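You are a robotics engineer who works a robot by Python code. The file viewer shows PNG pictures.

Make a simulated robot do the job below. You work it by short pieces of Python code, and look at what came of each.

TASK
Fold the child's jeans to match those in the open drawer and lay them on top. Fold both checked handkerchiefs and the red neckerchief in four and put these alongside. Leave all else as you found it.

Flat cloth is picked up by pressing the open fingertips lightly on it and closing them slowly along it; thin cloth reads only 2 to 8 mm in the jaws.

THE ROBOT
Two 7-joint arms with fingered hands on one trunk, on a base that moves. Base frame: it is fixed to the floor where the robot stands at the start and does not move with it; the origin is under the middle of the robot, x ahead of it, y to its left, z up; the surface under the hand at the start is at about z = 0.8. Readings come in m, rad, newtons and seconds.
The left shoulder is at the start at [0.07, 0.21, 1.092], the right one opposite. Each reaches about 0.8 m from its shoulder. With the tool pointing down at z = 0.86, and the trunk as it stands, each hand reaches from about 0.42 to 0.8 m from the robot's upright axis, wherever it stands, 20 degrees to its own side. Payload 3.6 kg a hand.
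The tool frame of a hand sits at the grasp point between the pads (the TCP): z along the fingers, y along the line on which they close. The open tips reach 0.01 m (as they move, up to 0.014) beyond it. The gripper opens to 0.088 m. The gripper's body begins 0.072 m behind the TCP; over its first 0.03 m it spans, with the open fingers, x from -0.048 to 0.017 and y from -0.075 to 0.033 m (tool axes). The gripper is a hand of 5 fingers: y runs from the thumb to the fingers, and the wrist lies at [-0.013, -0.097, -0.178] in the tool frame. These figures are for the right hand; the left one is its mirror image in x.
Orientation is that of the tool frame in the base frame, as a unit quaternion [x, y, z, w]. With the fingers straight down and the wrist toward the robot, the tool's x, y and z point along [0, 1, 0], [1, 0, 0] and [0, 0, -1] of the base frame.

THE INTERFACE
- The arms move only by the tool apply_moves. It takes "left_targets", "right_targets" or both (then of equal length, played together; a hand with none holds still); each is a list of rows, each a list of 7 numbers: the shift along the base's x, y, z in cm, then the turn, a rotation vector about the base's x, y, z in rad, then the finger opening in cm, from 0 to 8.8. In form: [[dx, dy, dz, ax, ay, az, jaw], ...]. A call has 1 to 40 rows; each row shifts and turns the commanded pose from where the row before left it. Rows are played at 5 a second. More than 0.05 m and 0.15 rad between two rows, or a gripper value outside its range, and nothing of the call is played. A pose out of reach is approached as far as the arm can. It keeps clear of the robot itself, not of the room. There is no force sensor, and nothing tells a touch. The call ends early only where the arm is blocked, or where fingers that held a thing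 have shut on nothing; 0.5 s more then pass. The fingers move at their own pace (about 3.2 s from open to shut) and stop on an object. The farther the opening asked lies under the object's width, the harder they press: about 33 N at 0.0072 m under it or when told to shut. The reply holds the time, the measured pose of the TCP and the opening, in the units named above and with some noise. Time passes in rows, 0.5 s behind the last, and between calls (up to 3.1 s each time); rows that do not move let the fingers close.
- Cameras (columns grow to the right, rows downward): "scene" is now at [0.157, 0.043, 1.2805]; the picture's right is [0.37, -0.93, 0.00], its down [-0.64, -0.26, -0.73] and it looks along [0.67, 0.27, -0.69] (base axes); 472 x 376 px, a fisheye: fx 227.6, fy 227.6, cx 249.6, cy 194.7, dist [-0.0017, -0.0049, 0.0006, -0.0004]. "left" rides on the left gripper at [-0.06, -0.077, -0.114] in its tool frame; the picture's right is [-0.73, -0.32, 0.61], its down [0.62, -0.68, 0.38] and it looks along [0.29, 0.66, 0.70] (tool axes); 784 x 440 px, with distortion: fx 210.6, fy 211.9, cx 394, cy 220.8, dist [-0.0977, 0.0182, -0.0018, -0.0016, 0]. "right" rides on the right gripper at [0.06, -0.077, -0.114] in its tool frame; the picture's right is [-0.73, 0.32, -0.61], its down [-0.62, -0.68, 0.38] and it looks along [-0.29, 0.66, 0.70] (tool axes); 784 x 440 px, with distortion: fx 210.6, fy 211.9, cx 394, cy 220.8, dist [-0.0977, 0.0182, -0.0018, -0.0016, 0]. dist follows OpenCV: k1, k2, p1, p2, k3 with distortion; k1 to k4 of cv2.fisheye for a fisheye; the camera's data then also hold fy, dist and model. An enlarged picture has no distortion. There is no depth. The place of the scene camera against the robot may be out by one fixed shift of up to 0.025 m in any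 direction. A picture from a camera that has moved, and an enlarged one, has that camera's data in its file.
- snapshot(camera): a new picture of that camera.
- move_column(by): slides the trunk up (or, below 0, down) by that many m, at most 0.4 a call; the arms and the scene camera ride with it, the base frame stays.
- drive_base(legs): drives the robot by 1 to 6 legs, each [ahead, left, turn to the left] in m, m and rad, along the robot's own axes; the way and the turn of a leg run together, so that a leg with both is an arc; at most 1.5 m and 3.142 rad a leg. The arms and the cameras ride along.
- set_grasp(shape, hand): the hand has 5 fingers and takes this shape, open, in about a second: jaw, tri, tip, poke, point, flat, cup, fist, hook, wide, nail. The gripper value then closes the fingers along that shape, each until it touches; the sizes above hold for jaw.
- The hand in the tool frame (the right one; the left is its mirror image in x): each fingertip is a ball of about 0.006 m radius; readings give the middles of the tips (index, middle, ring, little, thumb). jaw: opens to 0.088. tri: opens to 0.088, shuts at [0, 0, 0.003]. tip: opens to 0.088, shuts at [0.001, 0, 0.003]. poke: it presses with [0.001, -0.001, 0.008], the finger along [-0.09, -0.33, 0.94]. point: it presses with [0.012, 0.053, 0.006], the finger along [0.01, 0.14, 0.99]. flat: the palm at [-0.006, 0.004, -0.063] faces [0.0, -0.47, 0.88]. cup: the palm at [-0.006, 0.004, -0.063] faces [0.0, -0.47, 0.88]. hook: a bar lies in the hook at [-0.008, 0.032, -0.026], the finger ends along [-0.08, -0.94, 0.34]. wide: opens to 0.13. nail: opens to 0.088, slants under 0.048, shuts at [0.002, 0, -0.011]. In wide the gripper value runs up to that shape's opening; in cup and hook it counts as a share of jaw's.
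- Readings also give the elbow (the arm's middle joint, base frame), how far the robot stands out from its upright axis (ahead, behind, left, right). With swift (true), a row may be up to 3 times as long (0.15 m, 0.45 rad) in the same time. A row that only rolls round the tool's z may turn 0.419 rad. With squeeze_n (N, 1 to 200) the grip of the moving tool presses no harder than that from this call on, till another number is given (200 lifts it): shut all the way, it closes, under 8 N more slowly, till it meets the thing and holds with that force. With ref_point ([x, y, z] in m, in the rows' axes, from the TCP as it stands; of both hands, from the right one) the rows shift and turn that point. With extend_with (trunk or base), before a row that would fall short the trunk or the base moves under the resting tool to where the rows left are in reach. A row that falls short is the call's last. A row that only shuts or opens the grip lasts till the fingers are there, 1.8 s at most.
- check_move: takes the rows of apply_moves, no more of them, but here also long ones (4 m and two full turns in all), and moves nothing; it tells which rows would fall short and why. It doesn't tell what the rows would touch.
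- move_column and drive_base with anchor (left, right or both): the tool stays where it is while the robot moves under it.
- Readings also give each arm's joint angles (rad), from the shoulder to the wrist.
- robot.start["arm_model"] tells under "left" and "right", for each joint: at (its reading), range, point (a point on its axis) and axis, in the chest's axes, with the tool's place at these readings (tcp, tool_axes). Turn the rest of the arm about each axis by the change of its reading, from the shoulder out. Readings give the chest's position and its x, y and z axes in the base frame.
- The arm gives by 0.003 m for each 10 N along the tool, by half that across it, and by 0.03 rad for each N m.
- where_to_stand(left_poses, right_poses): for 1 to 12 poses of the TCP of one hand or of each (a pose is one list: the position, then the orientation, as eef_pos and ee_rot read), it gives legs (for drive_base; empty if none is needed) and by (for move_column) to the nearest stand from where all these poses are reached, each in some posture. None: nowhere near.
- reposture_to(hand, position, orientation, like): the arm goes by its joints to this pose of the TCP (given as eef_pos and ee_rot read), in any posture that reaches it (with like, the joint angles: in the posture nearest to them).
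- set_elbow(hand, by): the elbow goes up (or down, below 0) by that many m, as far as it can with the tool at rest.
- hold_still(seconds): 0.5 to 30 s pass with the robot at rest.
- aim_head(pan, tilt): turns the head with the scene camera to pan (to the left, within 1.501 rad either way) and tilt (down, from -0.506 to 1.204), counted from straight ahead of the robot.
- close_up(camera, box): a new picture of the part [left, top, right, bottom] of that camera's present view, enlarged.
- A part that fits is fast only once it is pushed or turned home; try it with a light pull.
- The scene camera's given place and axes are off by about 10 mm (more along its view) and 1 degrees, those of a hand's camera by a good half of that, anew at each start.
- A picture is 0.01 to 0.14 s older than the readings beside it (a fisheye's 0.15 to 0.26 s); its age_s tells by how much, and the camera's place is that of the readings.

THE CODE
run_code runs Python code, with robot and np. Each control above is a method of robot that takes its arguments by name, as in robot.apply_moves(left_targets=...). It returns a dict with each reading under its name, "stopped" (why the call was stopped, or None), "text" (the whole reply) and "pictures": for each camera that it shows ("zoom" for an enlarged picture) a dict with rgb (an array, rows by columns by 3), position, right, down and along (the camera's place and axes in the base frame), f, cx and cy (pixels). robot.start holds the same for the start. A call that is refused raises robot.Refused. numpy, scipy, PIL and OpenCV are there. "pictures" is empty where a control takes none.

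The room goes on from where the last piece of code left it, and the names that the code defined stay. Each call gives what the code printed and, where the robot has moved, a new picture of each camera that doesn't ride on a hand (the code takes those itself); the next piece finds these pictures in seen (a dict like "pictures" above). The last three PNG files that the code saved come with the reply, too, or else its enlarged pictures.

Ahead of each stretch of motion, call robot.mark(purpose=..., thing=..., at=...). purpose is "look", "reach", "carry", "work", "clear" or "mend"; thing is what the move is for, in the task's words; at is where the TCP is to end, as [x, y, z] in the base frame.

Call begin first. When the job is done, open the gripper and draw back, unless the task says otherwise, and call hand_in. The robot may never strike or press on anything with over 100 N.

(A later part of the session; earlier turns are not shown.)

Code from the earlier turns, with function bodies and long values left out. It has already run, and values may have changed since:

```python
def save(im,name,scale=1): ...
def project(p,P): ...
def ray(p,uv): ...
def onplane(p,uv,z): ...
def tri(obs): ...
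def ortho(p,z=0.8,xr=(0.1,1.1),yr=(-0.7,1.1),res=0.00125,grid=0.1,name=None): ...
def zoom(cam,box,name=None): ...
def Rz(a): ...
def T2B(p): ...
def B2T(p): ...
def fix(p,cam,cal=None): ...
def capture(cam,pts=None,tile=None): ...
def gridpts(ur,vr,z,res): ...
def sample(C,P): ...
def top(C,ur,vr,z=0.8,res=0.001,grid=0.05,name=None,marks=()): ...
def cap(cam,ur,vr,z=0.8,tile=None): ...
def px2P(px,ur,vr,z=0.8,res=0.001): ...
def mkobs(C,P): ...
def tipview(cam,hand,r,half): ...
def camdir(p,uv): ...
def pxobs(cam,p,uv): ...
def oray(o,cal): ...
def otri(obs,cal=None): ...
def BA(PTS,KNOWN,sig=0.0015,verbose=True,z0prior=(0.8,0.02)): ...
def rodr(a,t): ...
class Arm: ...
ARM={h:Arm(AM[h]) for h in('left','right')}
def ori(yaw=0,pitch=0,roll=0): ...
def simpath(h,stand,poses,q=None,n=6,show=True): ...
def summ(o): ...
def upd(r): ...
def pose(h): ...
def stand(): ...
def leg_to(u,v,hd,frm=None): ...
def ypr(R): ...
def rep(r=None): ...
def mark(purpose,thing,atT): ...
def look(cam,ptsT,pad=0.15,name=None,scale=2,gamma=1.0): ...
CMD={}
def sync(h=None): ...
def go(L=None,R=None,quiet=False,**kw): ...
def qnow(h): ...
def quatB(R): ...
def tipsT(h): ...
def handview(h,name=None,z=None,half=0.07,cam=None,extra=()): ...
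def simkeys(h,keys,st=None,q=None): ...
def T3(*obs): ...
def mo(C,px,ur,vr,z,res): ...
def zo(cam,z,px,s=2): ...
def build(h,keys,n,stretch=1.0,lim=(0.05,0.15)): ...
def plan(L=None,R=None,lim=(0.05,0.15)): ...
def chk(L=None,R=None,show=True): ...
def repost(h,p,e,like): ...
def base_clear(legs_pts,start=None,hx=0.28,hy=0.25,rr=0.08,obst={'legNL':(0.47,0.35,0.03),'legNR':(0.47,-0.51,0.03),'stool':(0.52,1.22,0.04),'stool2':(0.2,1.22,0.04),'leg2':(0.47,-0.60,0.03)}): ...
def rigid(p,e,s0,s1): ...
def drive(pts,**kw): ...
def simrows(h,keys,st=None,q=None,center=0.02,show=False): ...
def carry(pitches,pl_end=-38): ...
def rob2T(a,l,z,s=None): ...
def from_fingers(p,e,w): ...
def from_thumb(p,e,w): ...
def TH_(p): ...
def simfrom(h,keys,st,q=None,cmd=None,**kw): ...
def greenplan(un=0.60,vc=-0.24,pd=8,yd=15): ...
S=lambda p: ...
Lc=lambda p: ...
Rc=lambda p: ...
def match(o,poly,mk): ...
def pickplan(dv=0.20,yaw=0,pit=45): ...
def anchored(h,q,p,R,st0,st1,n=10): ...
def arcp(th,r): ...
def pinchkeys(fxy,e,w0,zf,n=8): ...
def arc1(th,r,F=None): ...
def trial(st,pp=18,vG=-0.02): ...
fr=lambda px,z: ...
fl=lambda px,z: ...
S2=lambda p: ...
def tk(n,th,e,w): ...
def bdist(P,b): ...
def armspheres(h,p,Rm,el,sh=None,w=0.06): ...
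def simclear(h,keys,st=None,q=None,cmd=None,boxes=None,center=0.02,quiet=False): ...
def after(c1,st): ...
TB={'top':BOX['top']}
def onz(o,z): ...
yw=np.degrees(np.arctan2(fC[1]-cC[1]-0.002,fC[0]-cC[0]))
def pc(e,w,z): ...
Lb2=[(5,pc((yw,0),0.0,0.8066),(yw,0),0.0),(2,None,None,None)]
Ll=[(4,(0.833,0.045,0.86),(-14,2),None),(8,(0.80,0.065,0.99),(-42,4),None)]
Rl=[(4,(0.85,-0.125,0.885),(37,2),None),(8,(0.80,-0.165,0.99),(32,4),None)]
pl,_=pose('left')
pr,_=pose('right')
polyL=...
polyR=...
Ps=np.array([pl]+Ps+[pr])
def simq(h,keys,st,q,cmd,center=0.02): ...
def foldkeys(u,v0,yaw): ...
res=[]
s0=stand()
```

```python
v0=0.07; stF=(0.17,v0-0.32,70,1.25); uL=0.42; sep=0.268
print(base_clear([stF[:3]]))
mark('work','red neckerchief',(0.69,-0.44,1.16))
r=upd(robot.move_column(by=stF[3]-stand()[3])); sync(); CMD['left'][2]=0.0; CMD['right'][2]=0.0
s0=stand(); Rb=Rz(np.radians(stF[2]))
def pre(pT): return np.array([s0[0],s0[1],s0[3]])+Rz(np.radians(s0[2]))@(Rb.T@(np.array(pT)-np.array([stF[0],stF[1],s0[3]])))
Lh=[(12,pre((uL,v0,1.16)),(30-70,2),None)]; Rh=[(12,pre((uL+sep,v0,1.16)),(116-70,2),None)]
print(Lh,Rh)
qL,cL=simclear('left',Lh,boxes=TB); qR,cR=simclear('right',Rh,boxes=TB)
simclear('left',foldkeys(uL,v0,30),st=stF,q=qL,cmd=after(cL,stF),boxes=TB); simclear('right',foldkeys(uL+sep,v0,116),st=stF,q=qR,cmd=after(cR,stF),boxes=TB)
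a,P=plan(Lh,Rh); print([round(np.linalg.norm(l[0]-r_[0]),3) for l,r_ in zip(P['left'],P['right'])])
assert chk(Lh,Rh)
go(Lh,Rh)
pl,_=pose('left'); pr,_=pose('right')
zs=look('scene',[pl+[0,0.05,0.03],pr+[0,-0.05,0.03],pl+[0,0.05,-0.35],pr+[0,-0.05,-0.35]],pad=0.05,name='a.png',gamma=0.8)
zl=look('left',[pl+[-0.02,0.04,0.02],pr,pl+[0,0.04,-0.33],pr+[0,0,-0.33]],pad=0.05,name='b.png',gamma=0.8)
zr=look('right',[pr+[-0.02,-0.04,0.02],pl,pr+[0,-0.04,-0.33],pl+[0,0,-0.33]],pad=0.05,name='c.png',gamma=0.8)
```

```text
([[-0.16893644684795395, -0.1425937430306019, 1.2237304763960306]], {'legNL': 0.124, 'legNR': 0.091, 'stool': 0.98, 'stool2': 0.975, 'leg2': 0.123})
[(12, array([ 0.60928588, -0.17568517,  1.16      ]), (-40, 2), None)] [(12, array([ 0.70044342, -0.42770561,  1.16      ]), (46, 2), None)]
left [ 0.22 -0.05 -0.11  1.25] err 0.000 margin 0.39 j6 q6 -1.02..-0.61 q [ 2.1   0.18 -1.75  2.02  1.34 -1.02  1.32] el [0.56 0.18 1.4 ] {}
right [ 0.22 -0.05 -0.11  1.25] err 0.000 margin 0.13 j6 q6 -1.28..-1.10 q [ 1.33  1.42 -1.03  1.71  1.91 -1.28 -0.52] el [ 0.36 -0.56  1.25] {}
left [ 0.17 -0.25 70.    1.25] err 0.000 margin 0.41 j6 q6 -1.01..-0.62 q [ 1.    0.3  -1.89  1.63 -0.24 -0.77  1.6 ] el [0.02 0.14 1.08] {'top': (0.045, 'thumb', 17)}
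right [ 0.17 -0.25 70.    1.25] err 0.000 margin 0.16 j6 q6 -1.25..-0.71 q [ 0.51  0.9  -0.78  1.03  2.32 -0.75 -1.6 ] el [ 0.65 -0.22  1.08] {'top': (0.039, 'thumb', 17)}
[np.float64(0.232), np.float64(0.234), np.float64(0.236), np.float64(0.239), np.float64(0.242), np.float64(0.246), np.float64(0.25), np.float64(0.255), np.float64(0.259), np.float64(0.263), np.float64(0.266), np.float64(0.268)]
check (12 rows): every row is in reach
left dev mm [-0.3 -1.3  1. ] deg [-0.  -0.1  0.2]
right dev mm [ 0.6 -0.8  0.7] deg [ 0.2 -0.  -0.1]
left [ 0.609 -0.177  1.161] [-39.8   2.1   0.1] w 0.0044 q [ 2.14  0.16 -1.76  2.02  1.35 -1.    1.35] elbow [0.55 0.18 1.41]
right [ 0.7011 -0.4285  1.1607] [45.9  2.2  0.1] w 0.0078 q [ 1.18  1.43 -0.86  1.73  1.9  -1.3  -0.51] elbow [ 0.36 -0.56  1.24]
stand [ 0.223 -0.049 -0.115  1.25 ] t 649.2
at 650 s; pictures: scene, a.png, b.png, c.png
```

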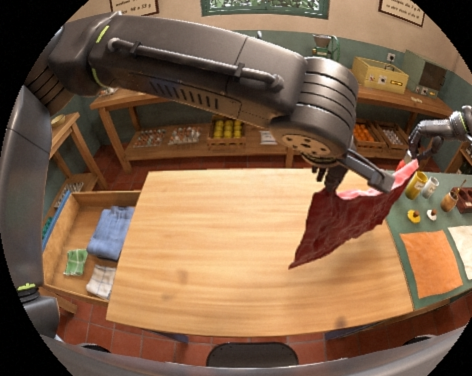

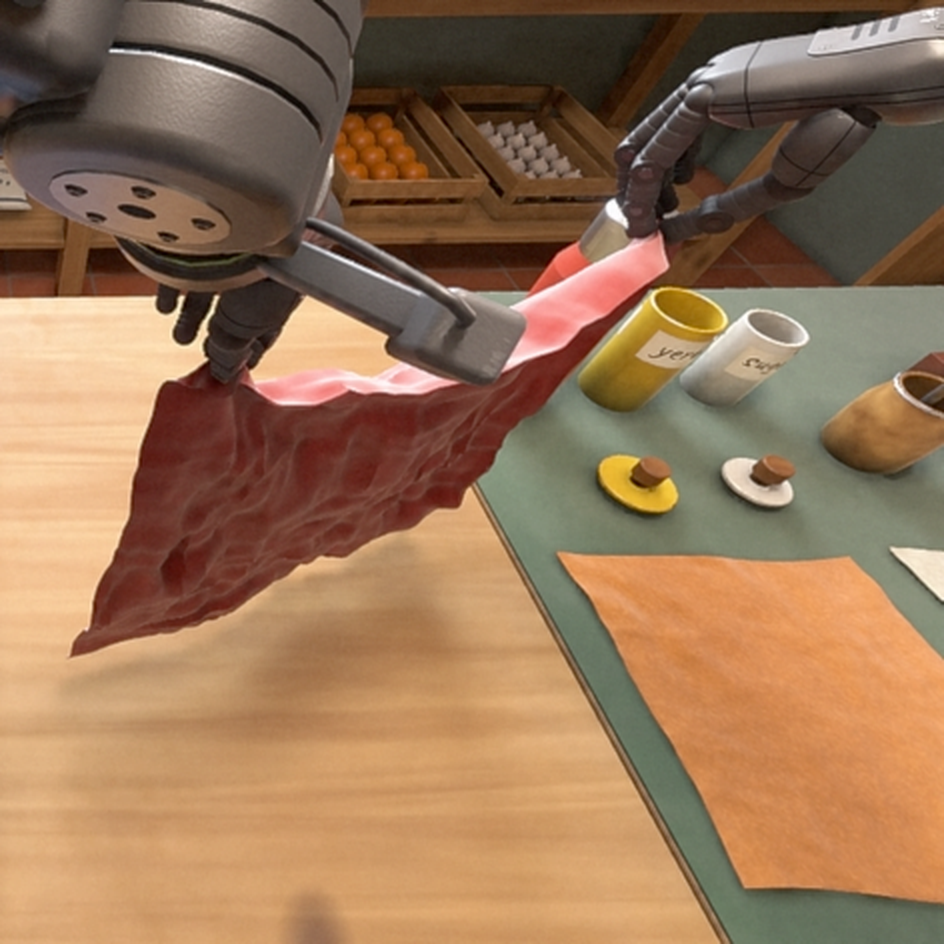

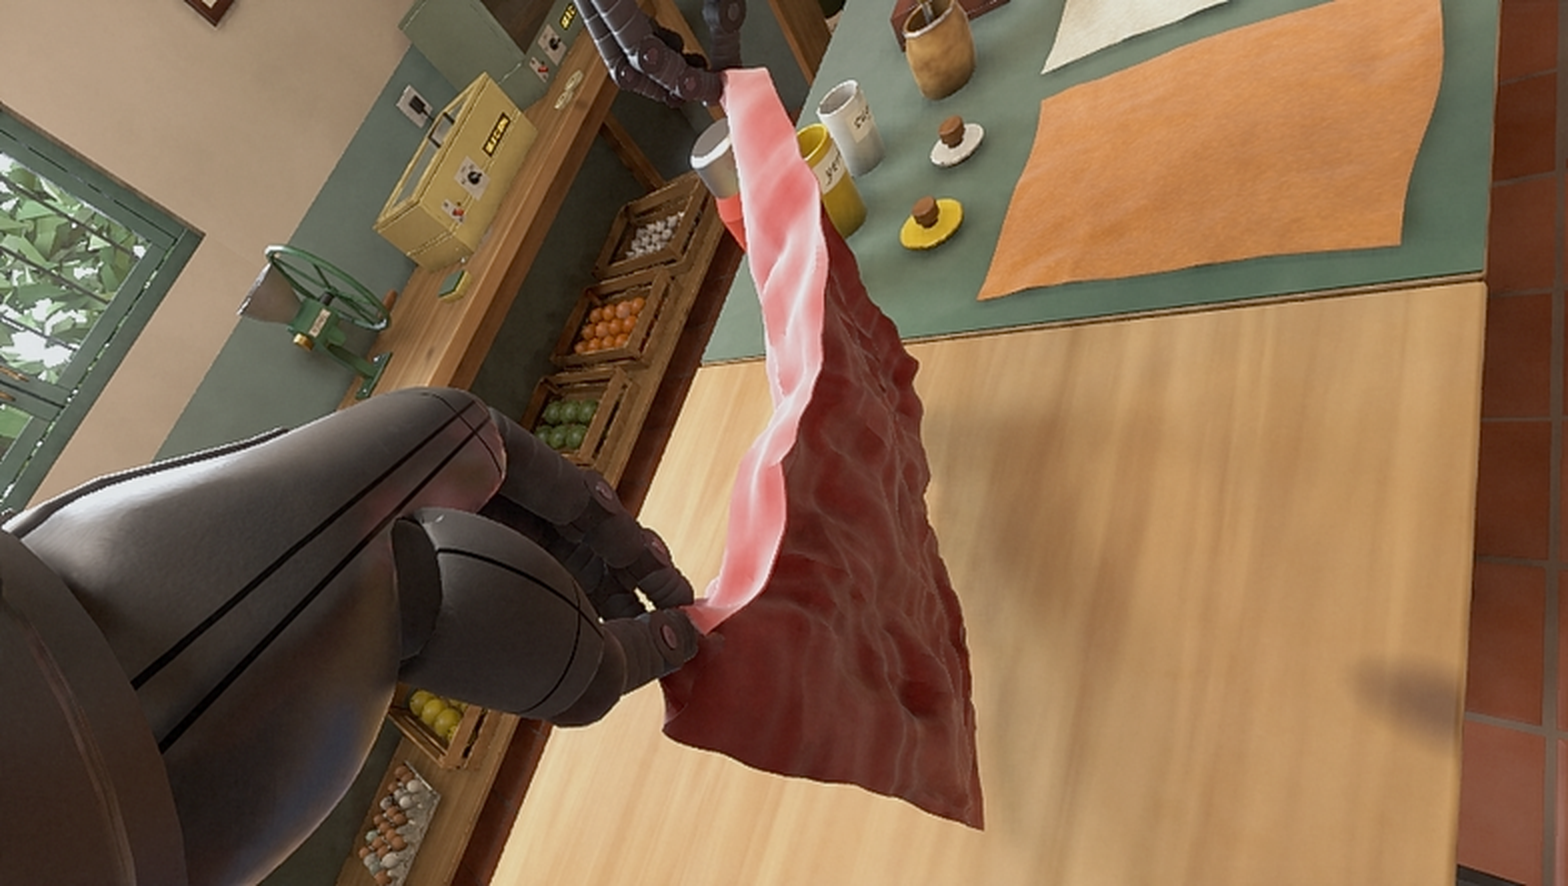

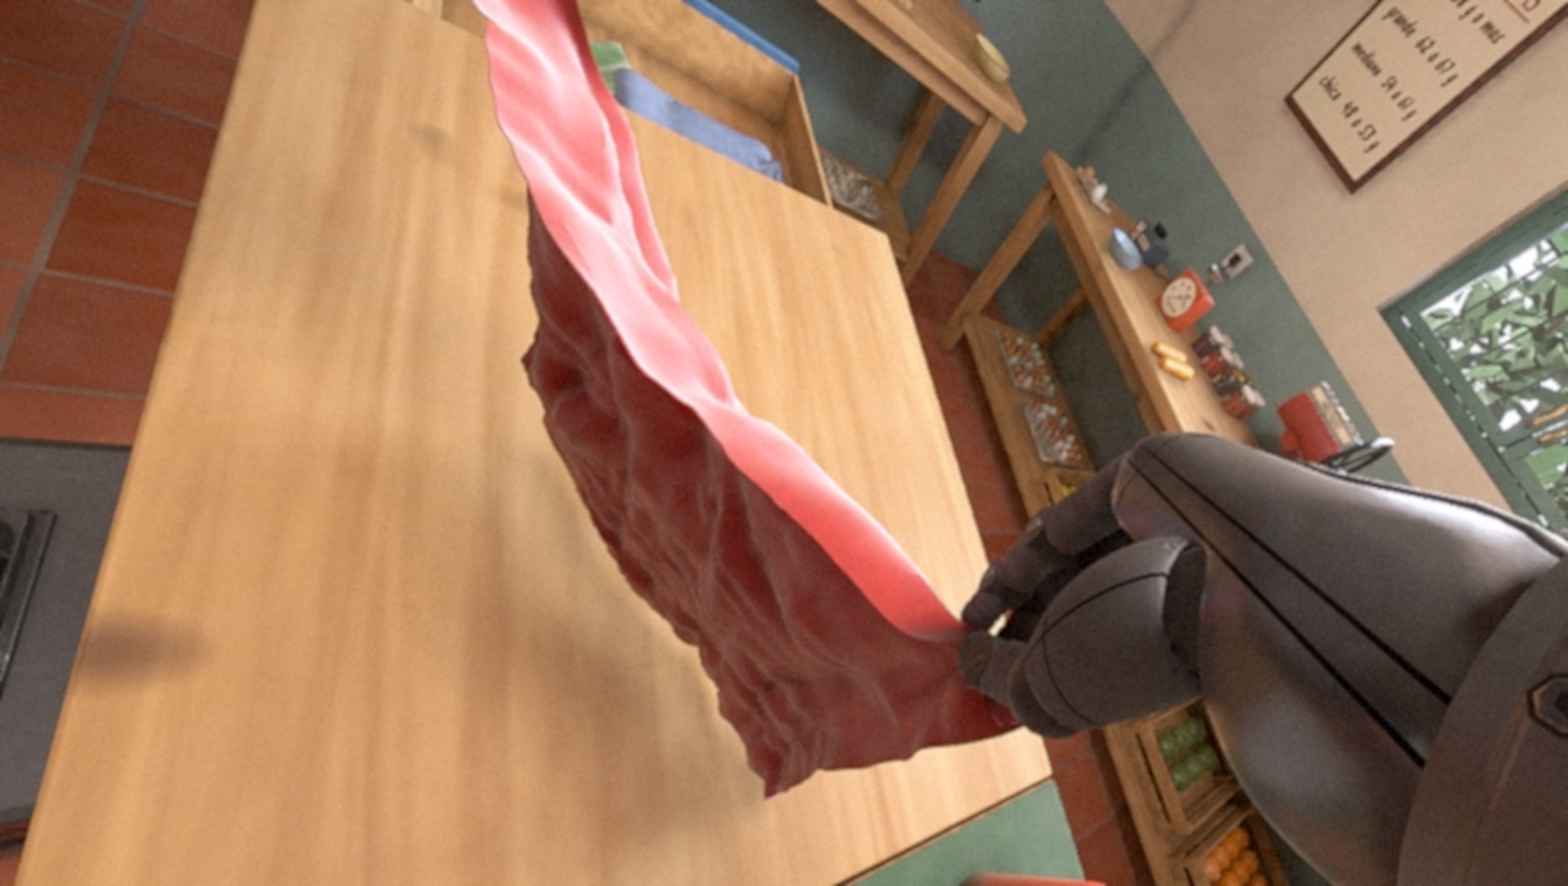

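```python
B_=T3(S((70,656)),Lc((984,829))); print('B',B_)
print('D',match(Rc((768,797)),[(420,515),(460,507),(470,488),(497,455),(520,420)],S), match(Rc((768,797)),[(880,310),(918,365),(922,420),(930,480)],Lc))
ax=(pr-pl)/np.linalg.norm(pr-pl); nx=np.cross([0,0,1],ax)
for X in (B_[0],match(Rc((768,797)),[(880,310),(918,365),(922,420),(930,480)],Lc)[0]): print([(X-pl)@ax,(X-pl)@nx,(X-pl)[2]])
X=T3(S((162,382)),Lc((664,732))); print('left side top',X,[(X[0]-pl)@ax,(X[0]-pl)@nx,(X[0]-pl)[2]])
X=match(S((275,404)),[(705,635),(765,590),(785,530),(783,465),(820,370),(827,260),(800,150),(768,70)],Lc); print('hem',X,[(X[0]-pl)@ax,(X[0]-pl)@nx,(X[0]-pl)[2]])
X=T3(S((668,266)),Lc((768,70))); print('hem R',X,[(X[0]-pl)@ax,(X[0]-pl)@nx,(X[0]-pl)[2]])
```

```text
B (array([ 0.6  , -0.145,  0.85 ]), array([3.5, 3.5]))
D (array([ 0.705, -0.457,  0.887]), array([0.1, 0.1])) (array([ 0.709, -0.457,  0.87 ]), array([0., 0.]))
[np.float64(-0.03279252100479302), np.float64(0.0025407716735168714), np.float64(-0.31100000000000005)]
[np.float64(0.29764064199719953), np.float64(-0.002356391772382273), np.float64(-0.29100000000000004)]
left side top (array([ 0.614, -0.152,  1.141]), array([0.7, 0.7])) [np.float64(-0.021732398391059726), np.float64(0.01328120506444972), np.float64(-0.020000000000000018)]
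hem (array([ 0.587, -0.193,  1.157]), array([0.1, 0.1])) [np.float64(0.007469343047033769), np.float64(-0.0261676003221018), np.float64(-0.0040000000000000036)]
hem R (array([ 0.676, -0.419,  1.154]), array([1.8, 1.8])) [np.float64(0.25029421848251504), np.float64(-0.020282211714292054), np.float64(-0.007000000000000117)]
at 650 s; pictures: none, as the robot has not moved
```

```python
mark('work','red neckerchief',(uL+sep,v0,1.16))
drive([stF[:3]])
pl,_=pose('left'); pr,_=pose('right')
zs=look('scene',[pl+[-0.05,0,0.03],pr+[0.05,0,0.03],pl+[-0.05,0,-0.36],pr+[0.05,0,-0.36]],pad=0.05,name='a.png',gamma=0.8)
zl=look('left',[pl+[-0.04,0,0.02],pr,pl+[-0.04,0.0,-0.36],pr+[0.04,0,-0.36]],pad=0.05,name='b.png',gamma=0.8)
zr=look('right',[pr+[0.04,0,0.02],pl,pr+[0.04,0,-0.36],pl+[-0.04,0,-0.36]],pad=0.05,name='c.png',gamma=0.8)
```

```text
{'legNL': 0.124, 'legNR': 0.091, 'stool': 0.98, 'stool2': 0.975, 'leg2': 0.123}
left [0.4244 0.068  1.1605] [29.7  2.1  0. ] w 0.0044 q [ 2.14  0.16 -1.76  2.02  1.35 -1.    1.35] elbow [0.07 0.14 1.41]
right [0.6925 0.0659 1.1606] [1.154e+02 2.000e+00 1.000e-01] w 0.0078 q [ 1.19  1.43 -0.87  1.73  1.89 -1.3  -0.51] elbow [ 0.7  -0.3   1.24]
stand [ 0.17  -0.247 69.729  1.25 ] t 653.7
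at 655 s; pictures: scene, a.png, b.png, c.png
```

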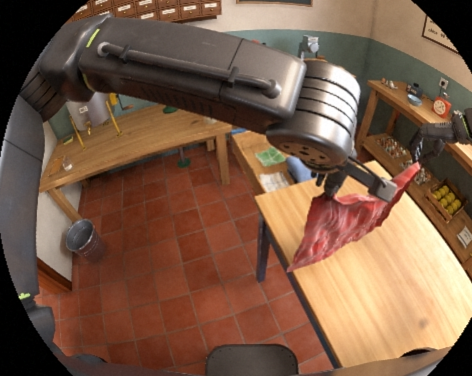

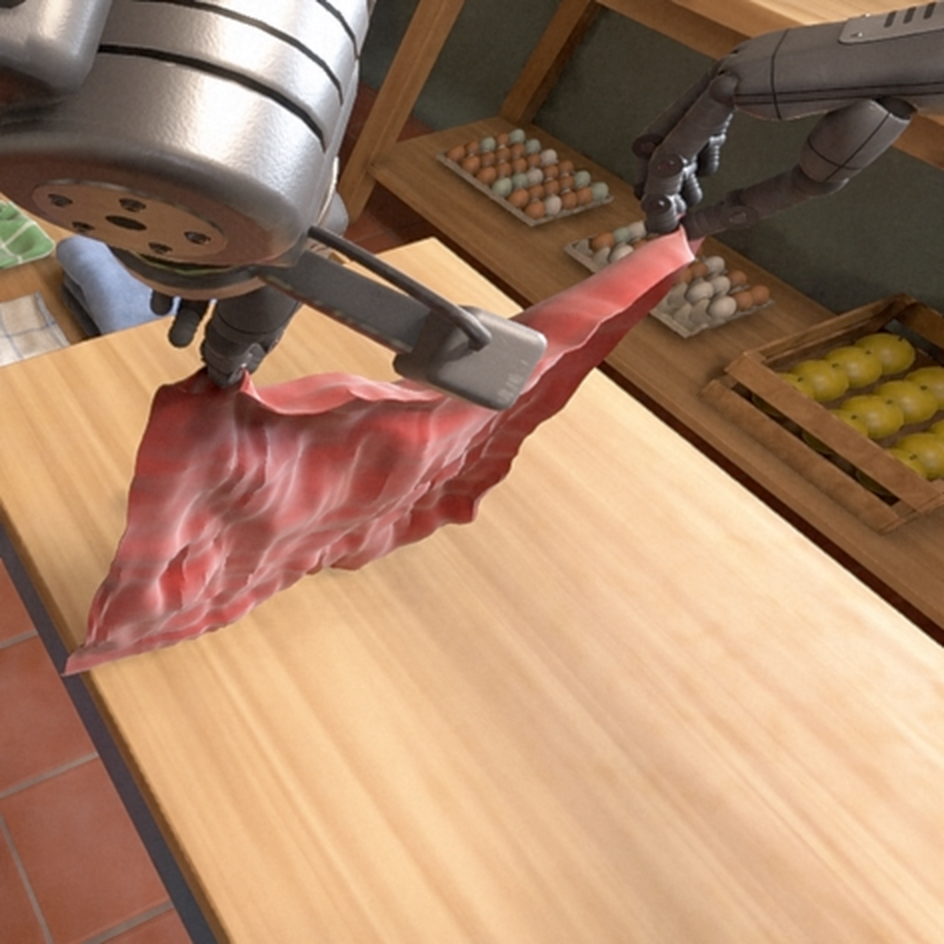

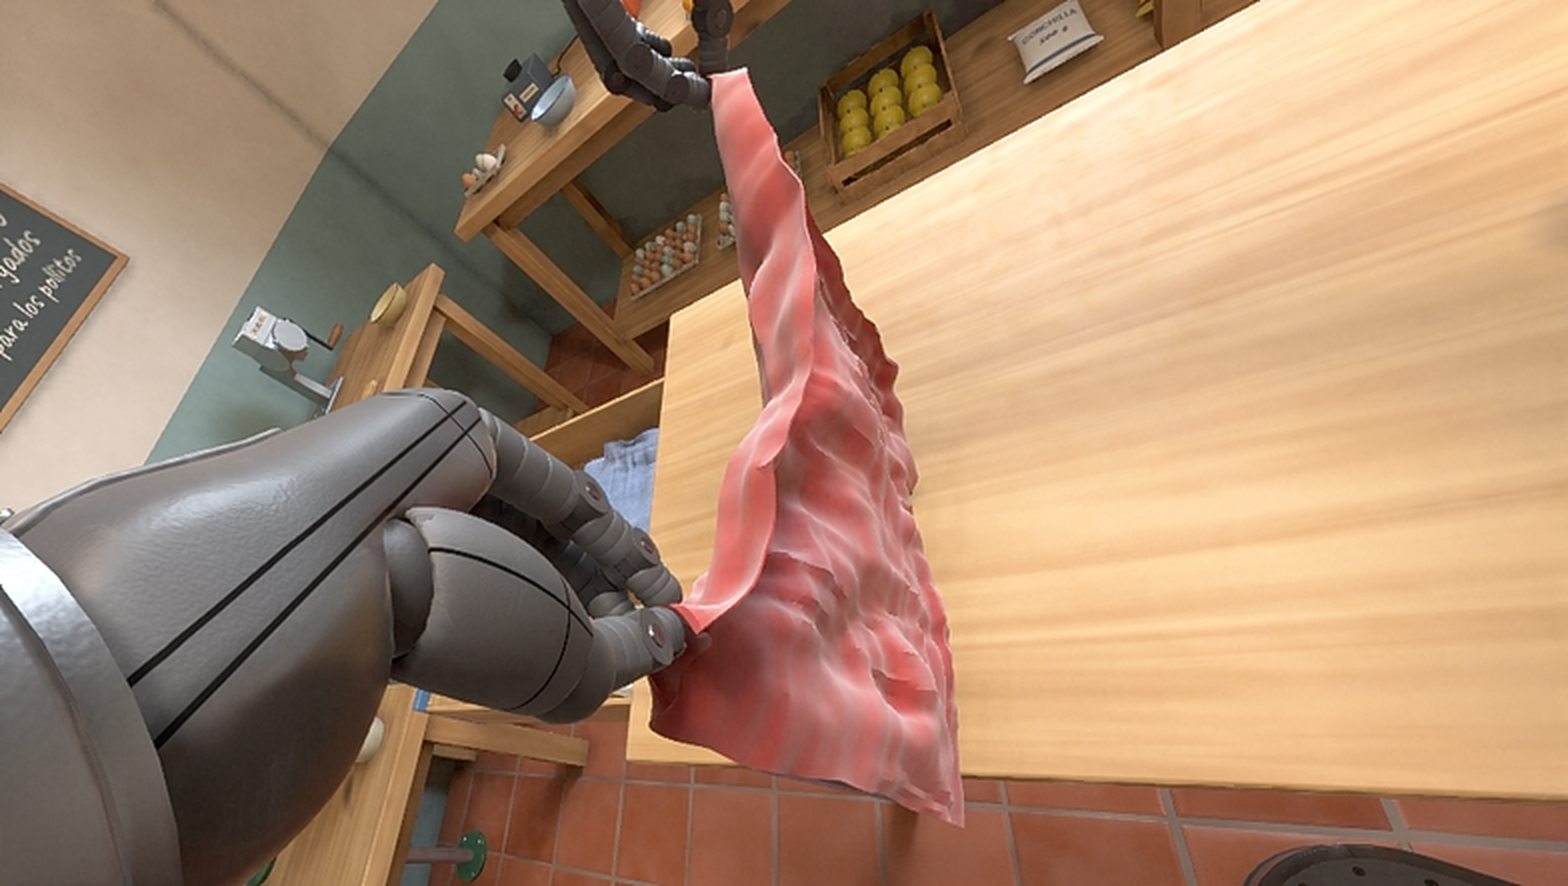

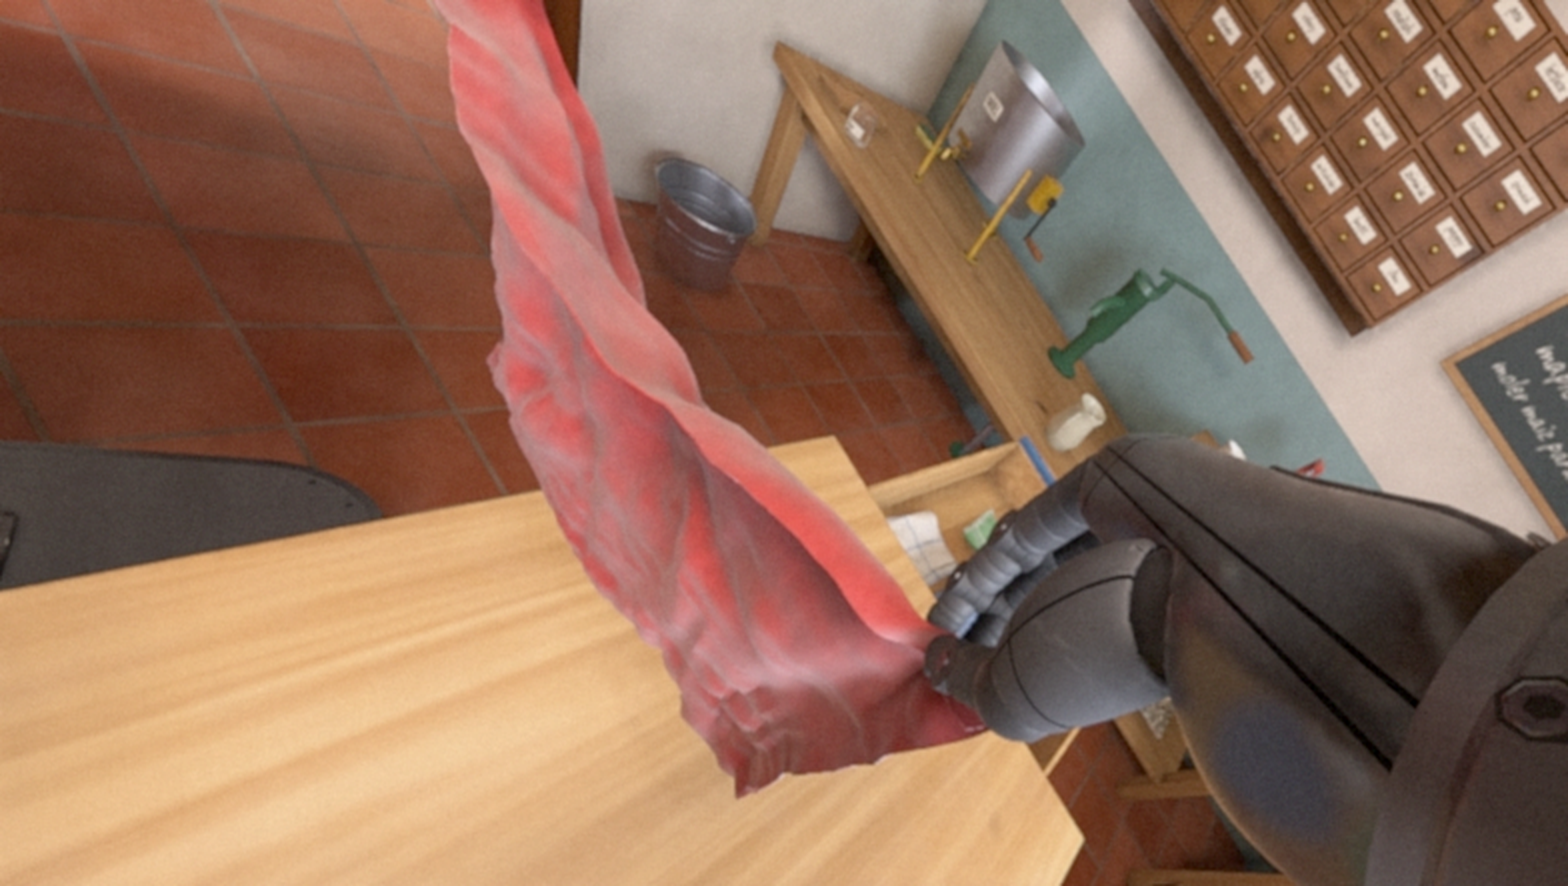

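```python
uL=0.424; uR=uL+0.271
def both(K): return [(k[0],(uL,k[1],k[2]),(30,k[3]),None) for k in K],[(k[0],(uR,k[1],k[2]),(116,k[3]),None) for k in K]
K1=[(3,0.055,1.125,2),(4,0.095,1.075,0),(7,0.255,0.965,-5)]
K2=[(3,0.215,0.94,4),(4,0.15,0.875,16),(4,0.115,0.825,26)]
L1,R1=both(K1); L2,R2=both(K2)
simclear('left',L1+L2,boxes=TB); simclear('right',R1+R2,boxes=TB)
assert chk(L1+L2,R1+R2)
mark('work','red neckerchief',R2[-1][1])
go(L1,R1)
PF=[(0.37,0.03,0.8),(0.75,0.03,0.8),(0.37,0.28,0.8),(0.75,0.28,0.8),(0.39,0.26,0.98),(0.73,0.26,0.98)]
zs=look('scene',PF,pad=0.03,name='a.png',gamma=0.9)
C=cap('scene',(0.35,0.78),(0.0,0.33),z=0.803)
top(C,(0.35,0.78),(0.0,0.33),z=0.803,res=0.0005,name='b.png')
zl=look('left',[(0.39,0.05,0.8),(0.75,0.05,0.8),(0.39,0.26,0.8),(0.75,0.26,0.97)],pad=0.03,name='c.png',gamma=0.9)
```

```text
left [ 0.17 -0.25 69.73  1.25] err 0.000 margin 0.42 j6 q6 -0.99..-0.63 q [ 0.95  0.28 -1.92  1.68 -0.39 -0.87  1.68] el [0.03 0.13 1.07] {'top': (0.042, 'thumb', 24)}
right [ 0.17 -0.25 69.73  1.25] err 0.000 margin 0.15 j6 q6 -1.27..-0.73 q [ 0.35  0.91 -0.59  1.06  2.37 -0.81 -1.7 ] el [ 0.64 -0.25  1.07] {'top': (0.037, 'thumb', 24)}
check (25 rows): every row is in reach
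left dev mm [0.2 0.4 0.8] deg [ 0.1 -0.2  0.1]
right dev mm [-0.6  1.6  1. ] deg [ 0.  -0.3  0.3]
left [0.4242 0.2554 0.9658] [30.1 -4.8  0. ] w 0.0044 q [ 1.67  0.17 -2.04  1.42  1.33 -0.68  0.77] elbow [0.08 0.19 1.27]
right [0.6944 0.2566 0.966 ] [116.3  -5.1  -0.2] w 0.0078 q [ 1.18  0.67 -1.05  0.83  1.56 -1.16 -0.82] elbow [ 0.63 -0.09  1.17]
stand [ 0.17  -0.247 69.844  1.25 ] t 658.9
at 659 s; pictures: scene, a.png, b.png, c.png
```

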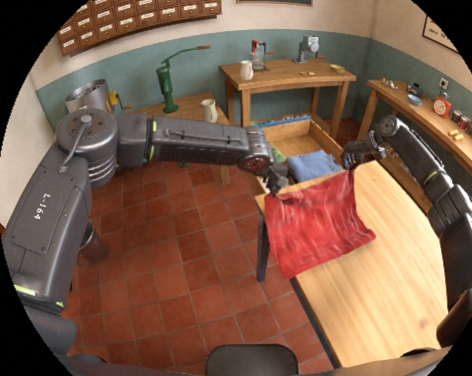

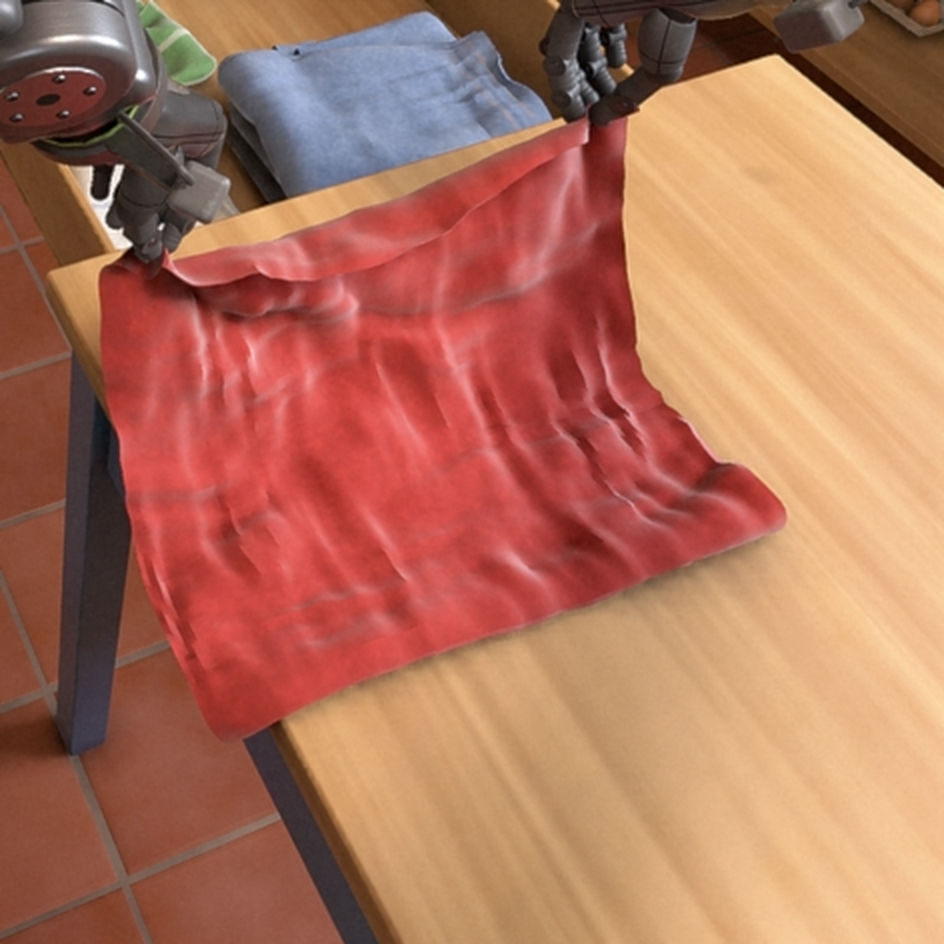

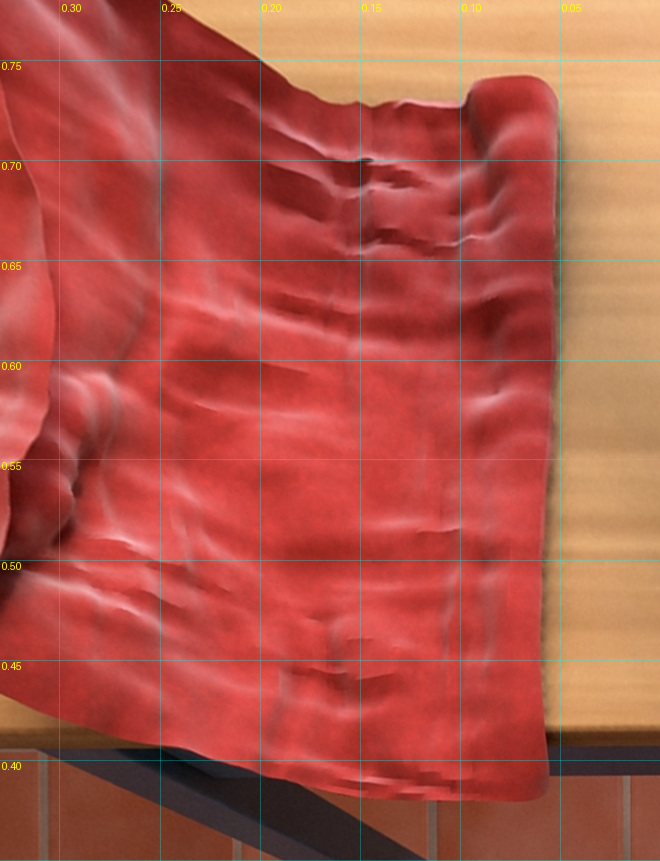

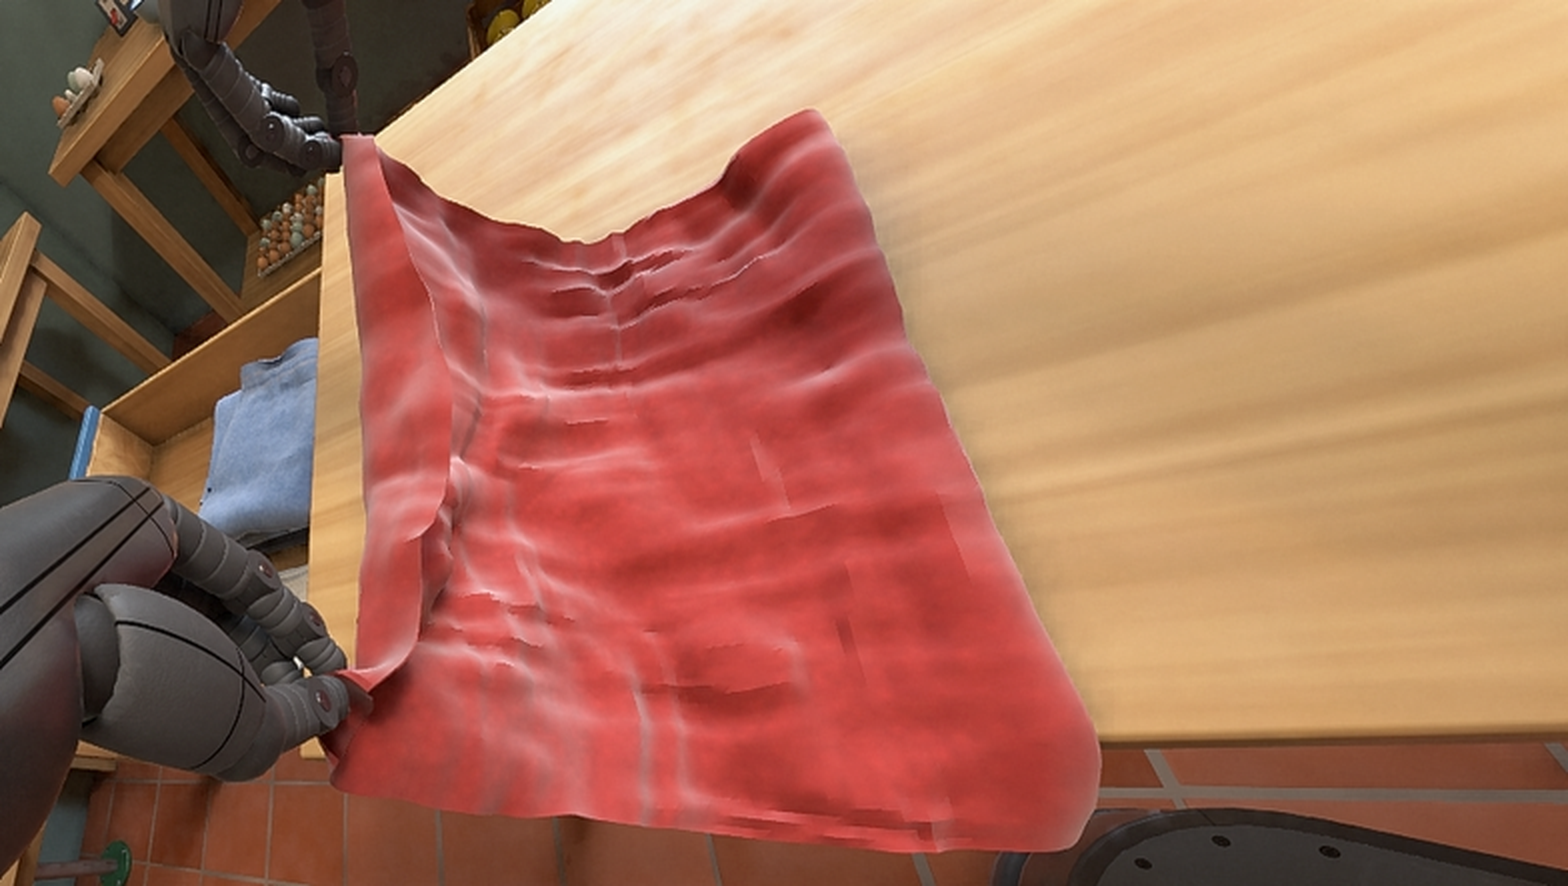

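```python
zr=look('right',[(0.68,0.03,0.8),(0.76,0.03,0.8),(0.68,0.14,0.8),(0.76,0.14,0.83)],pad=0.05,name='a.png',gamma=0.8)
zs=look('scene',[(0.37,0.03,0.78),(0.47,0.03,0.8),(0.37,0.14,0.78),(0.47,0.14,0.82)],pad=0.05,name='b.png',gamma=0.8)
zl=look('left',[(0.37,0.03,0.78),(0.47,0.03,0.8),(0.37,0.14,0.78),(0.47,0.14,0.82)],pad=0.05,name='c.png',gamma=0.8)
```

```text
at 659 s; pictures: a.png, b.png, c.png
```

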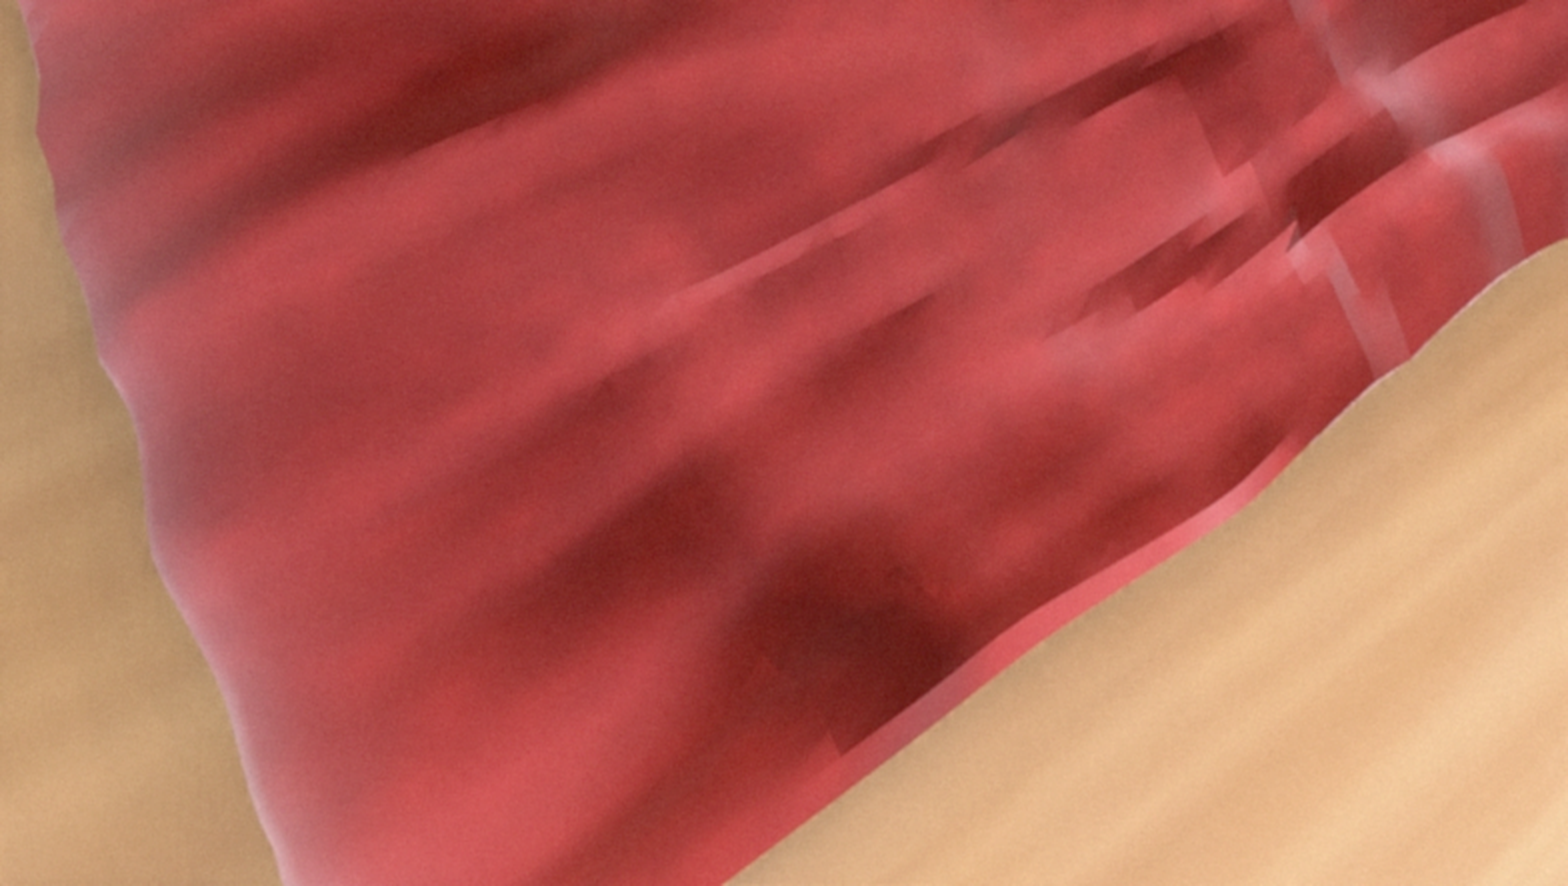

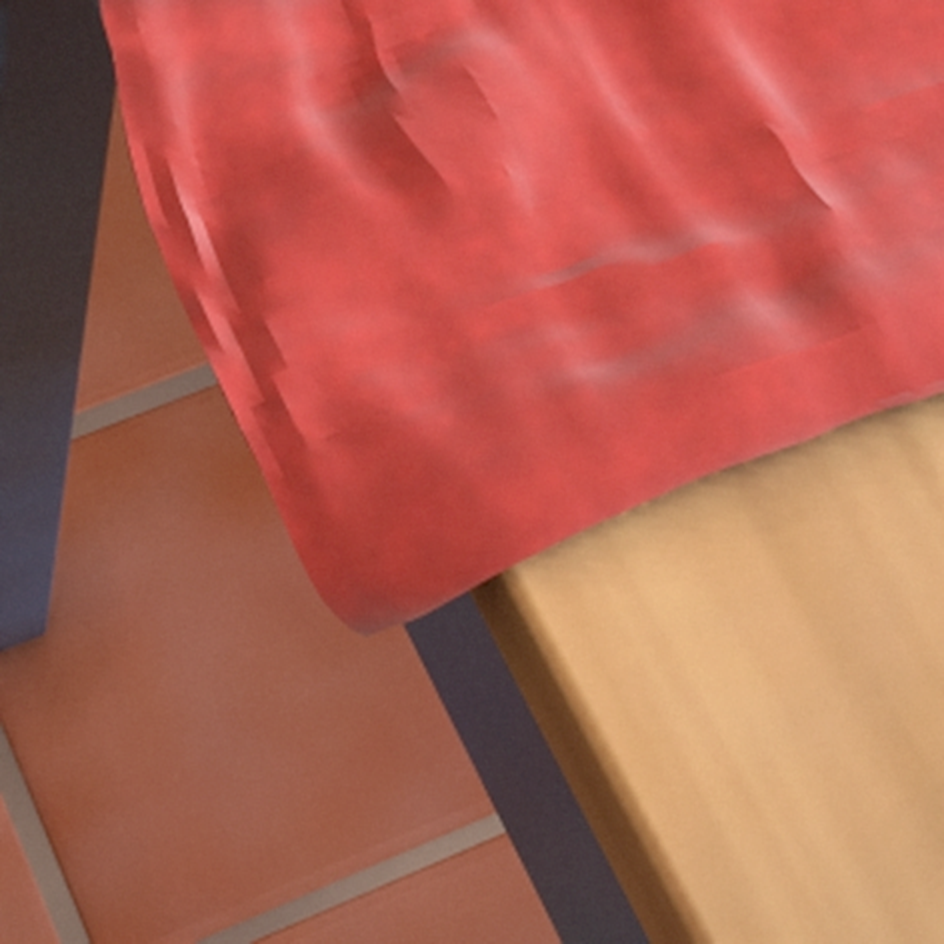

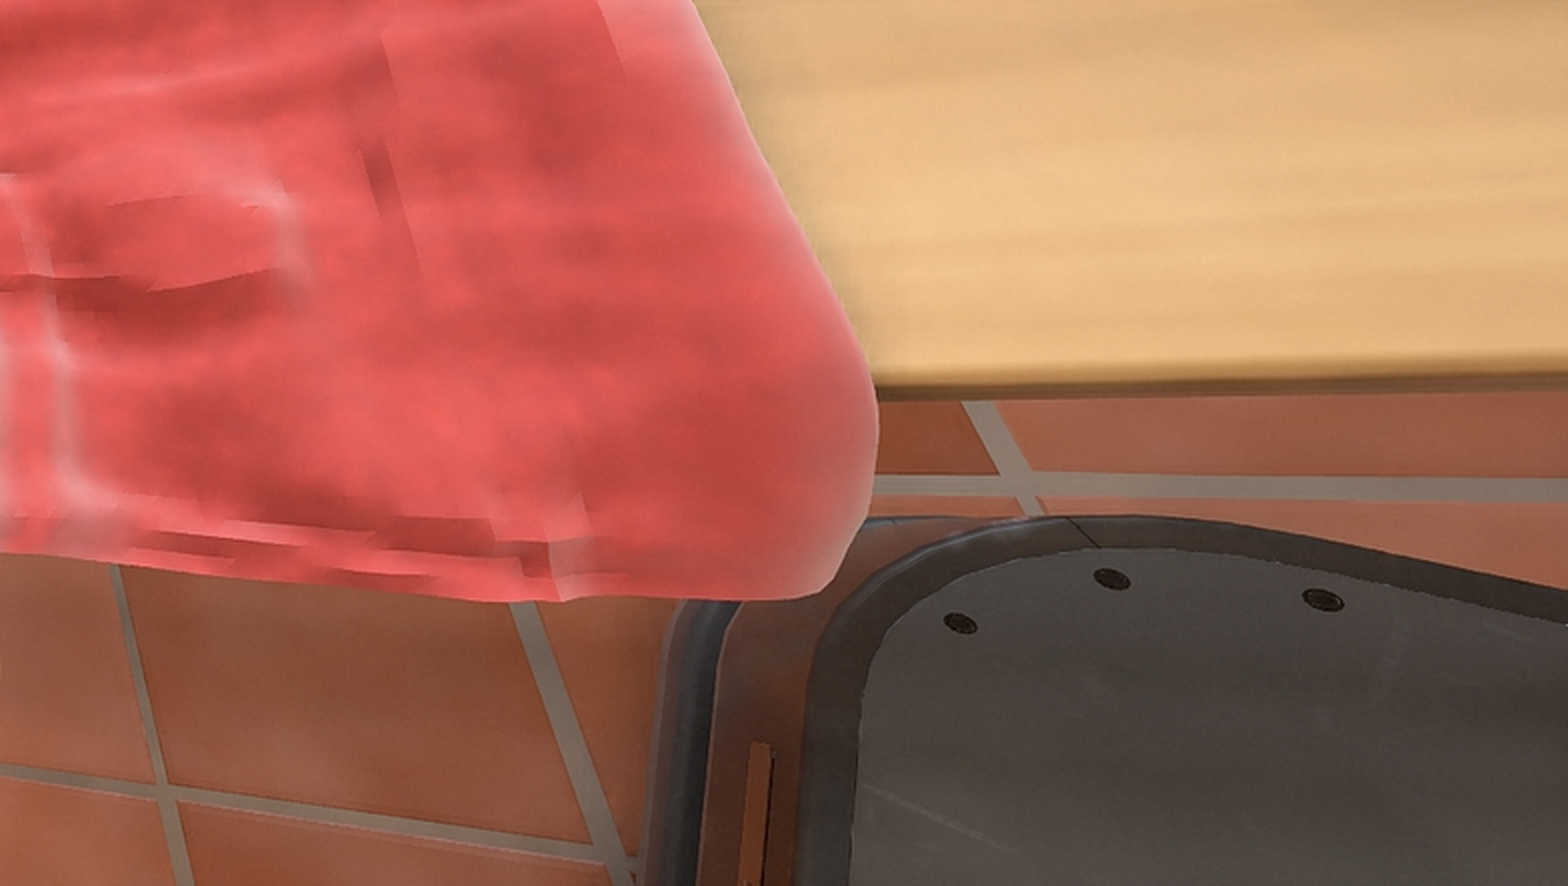

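```python
s=stand()
mark('work','red neckerchief',(uR,0.335,0.965))
drive([(s[0],s[1]+0.08,s[2])])
PF=[(0.37,0.05,0.8),(0.75,0.05,0.8),(0.37,0.33,0.8),(0.75,0.33,0.8),(0.39,0.33,0.98),(0.73,0.33,0.98)]
zs=look('scene',PF,pad=0.03,name='a.png',gamma=0.9)
C=cap('scene',(0.35,0.78),(0.02,0.35),z=0.803)
top(C,(0.35,0.78),(0.02,0.35),z=0.803,res=0.0005,name='b.png')
zl=look('left',[(0.39,0.07,0.8),(0.75,0.07,0.8),(0.39,0.33,0.8),(0.75,0.33,0.97)],pad=0.03,name='c.png',gamma=0.9)
```

```text
{'legNL': 0.279, 'legNR': 0.093, 'stool': 1.103, 'stool2': 1.027, 'leg2': 0.126}
left [0.4247 0.334  0.9666] [30.1 -4.8  0. ] w 0.0044 q [ 1.67  0.17 -2.04  1.42  1.33 -0.69  0.77] elbow [0.08 0.27 1.27]
right [0.6952 0.3347 0.9664] [116.3  -5.   -0.3] w 0.0078 q [ 1.18  0.68 -1.05  0.84  1.56 -1.16 -0.82] elbow [ 0.63 -0.01  1.17]
stand [ 0.165 -0.168 69.557  1.25 ] t 660.8
at 661 s; pictures: scene, a.png, b.png, c.png
```

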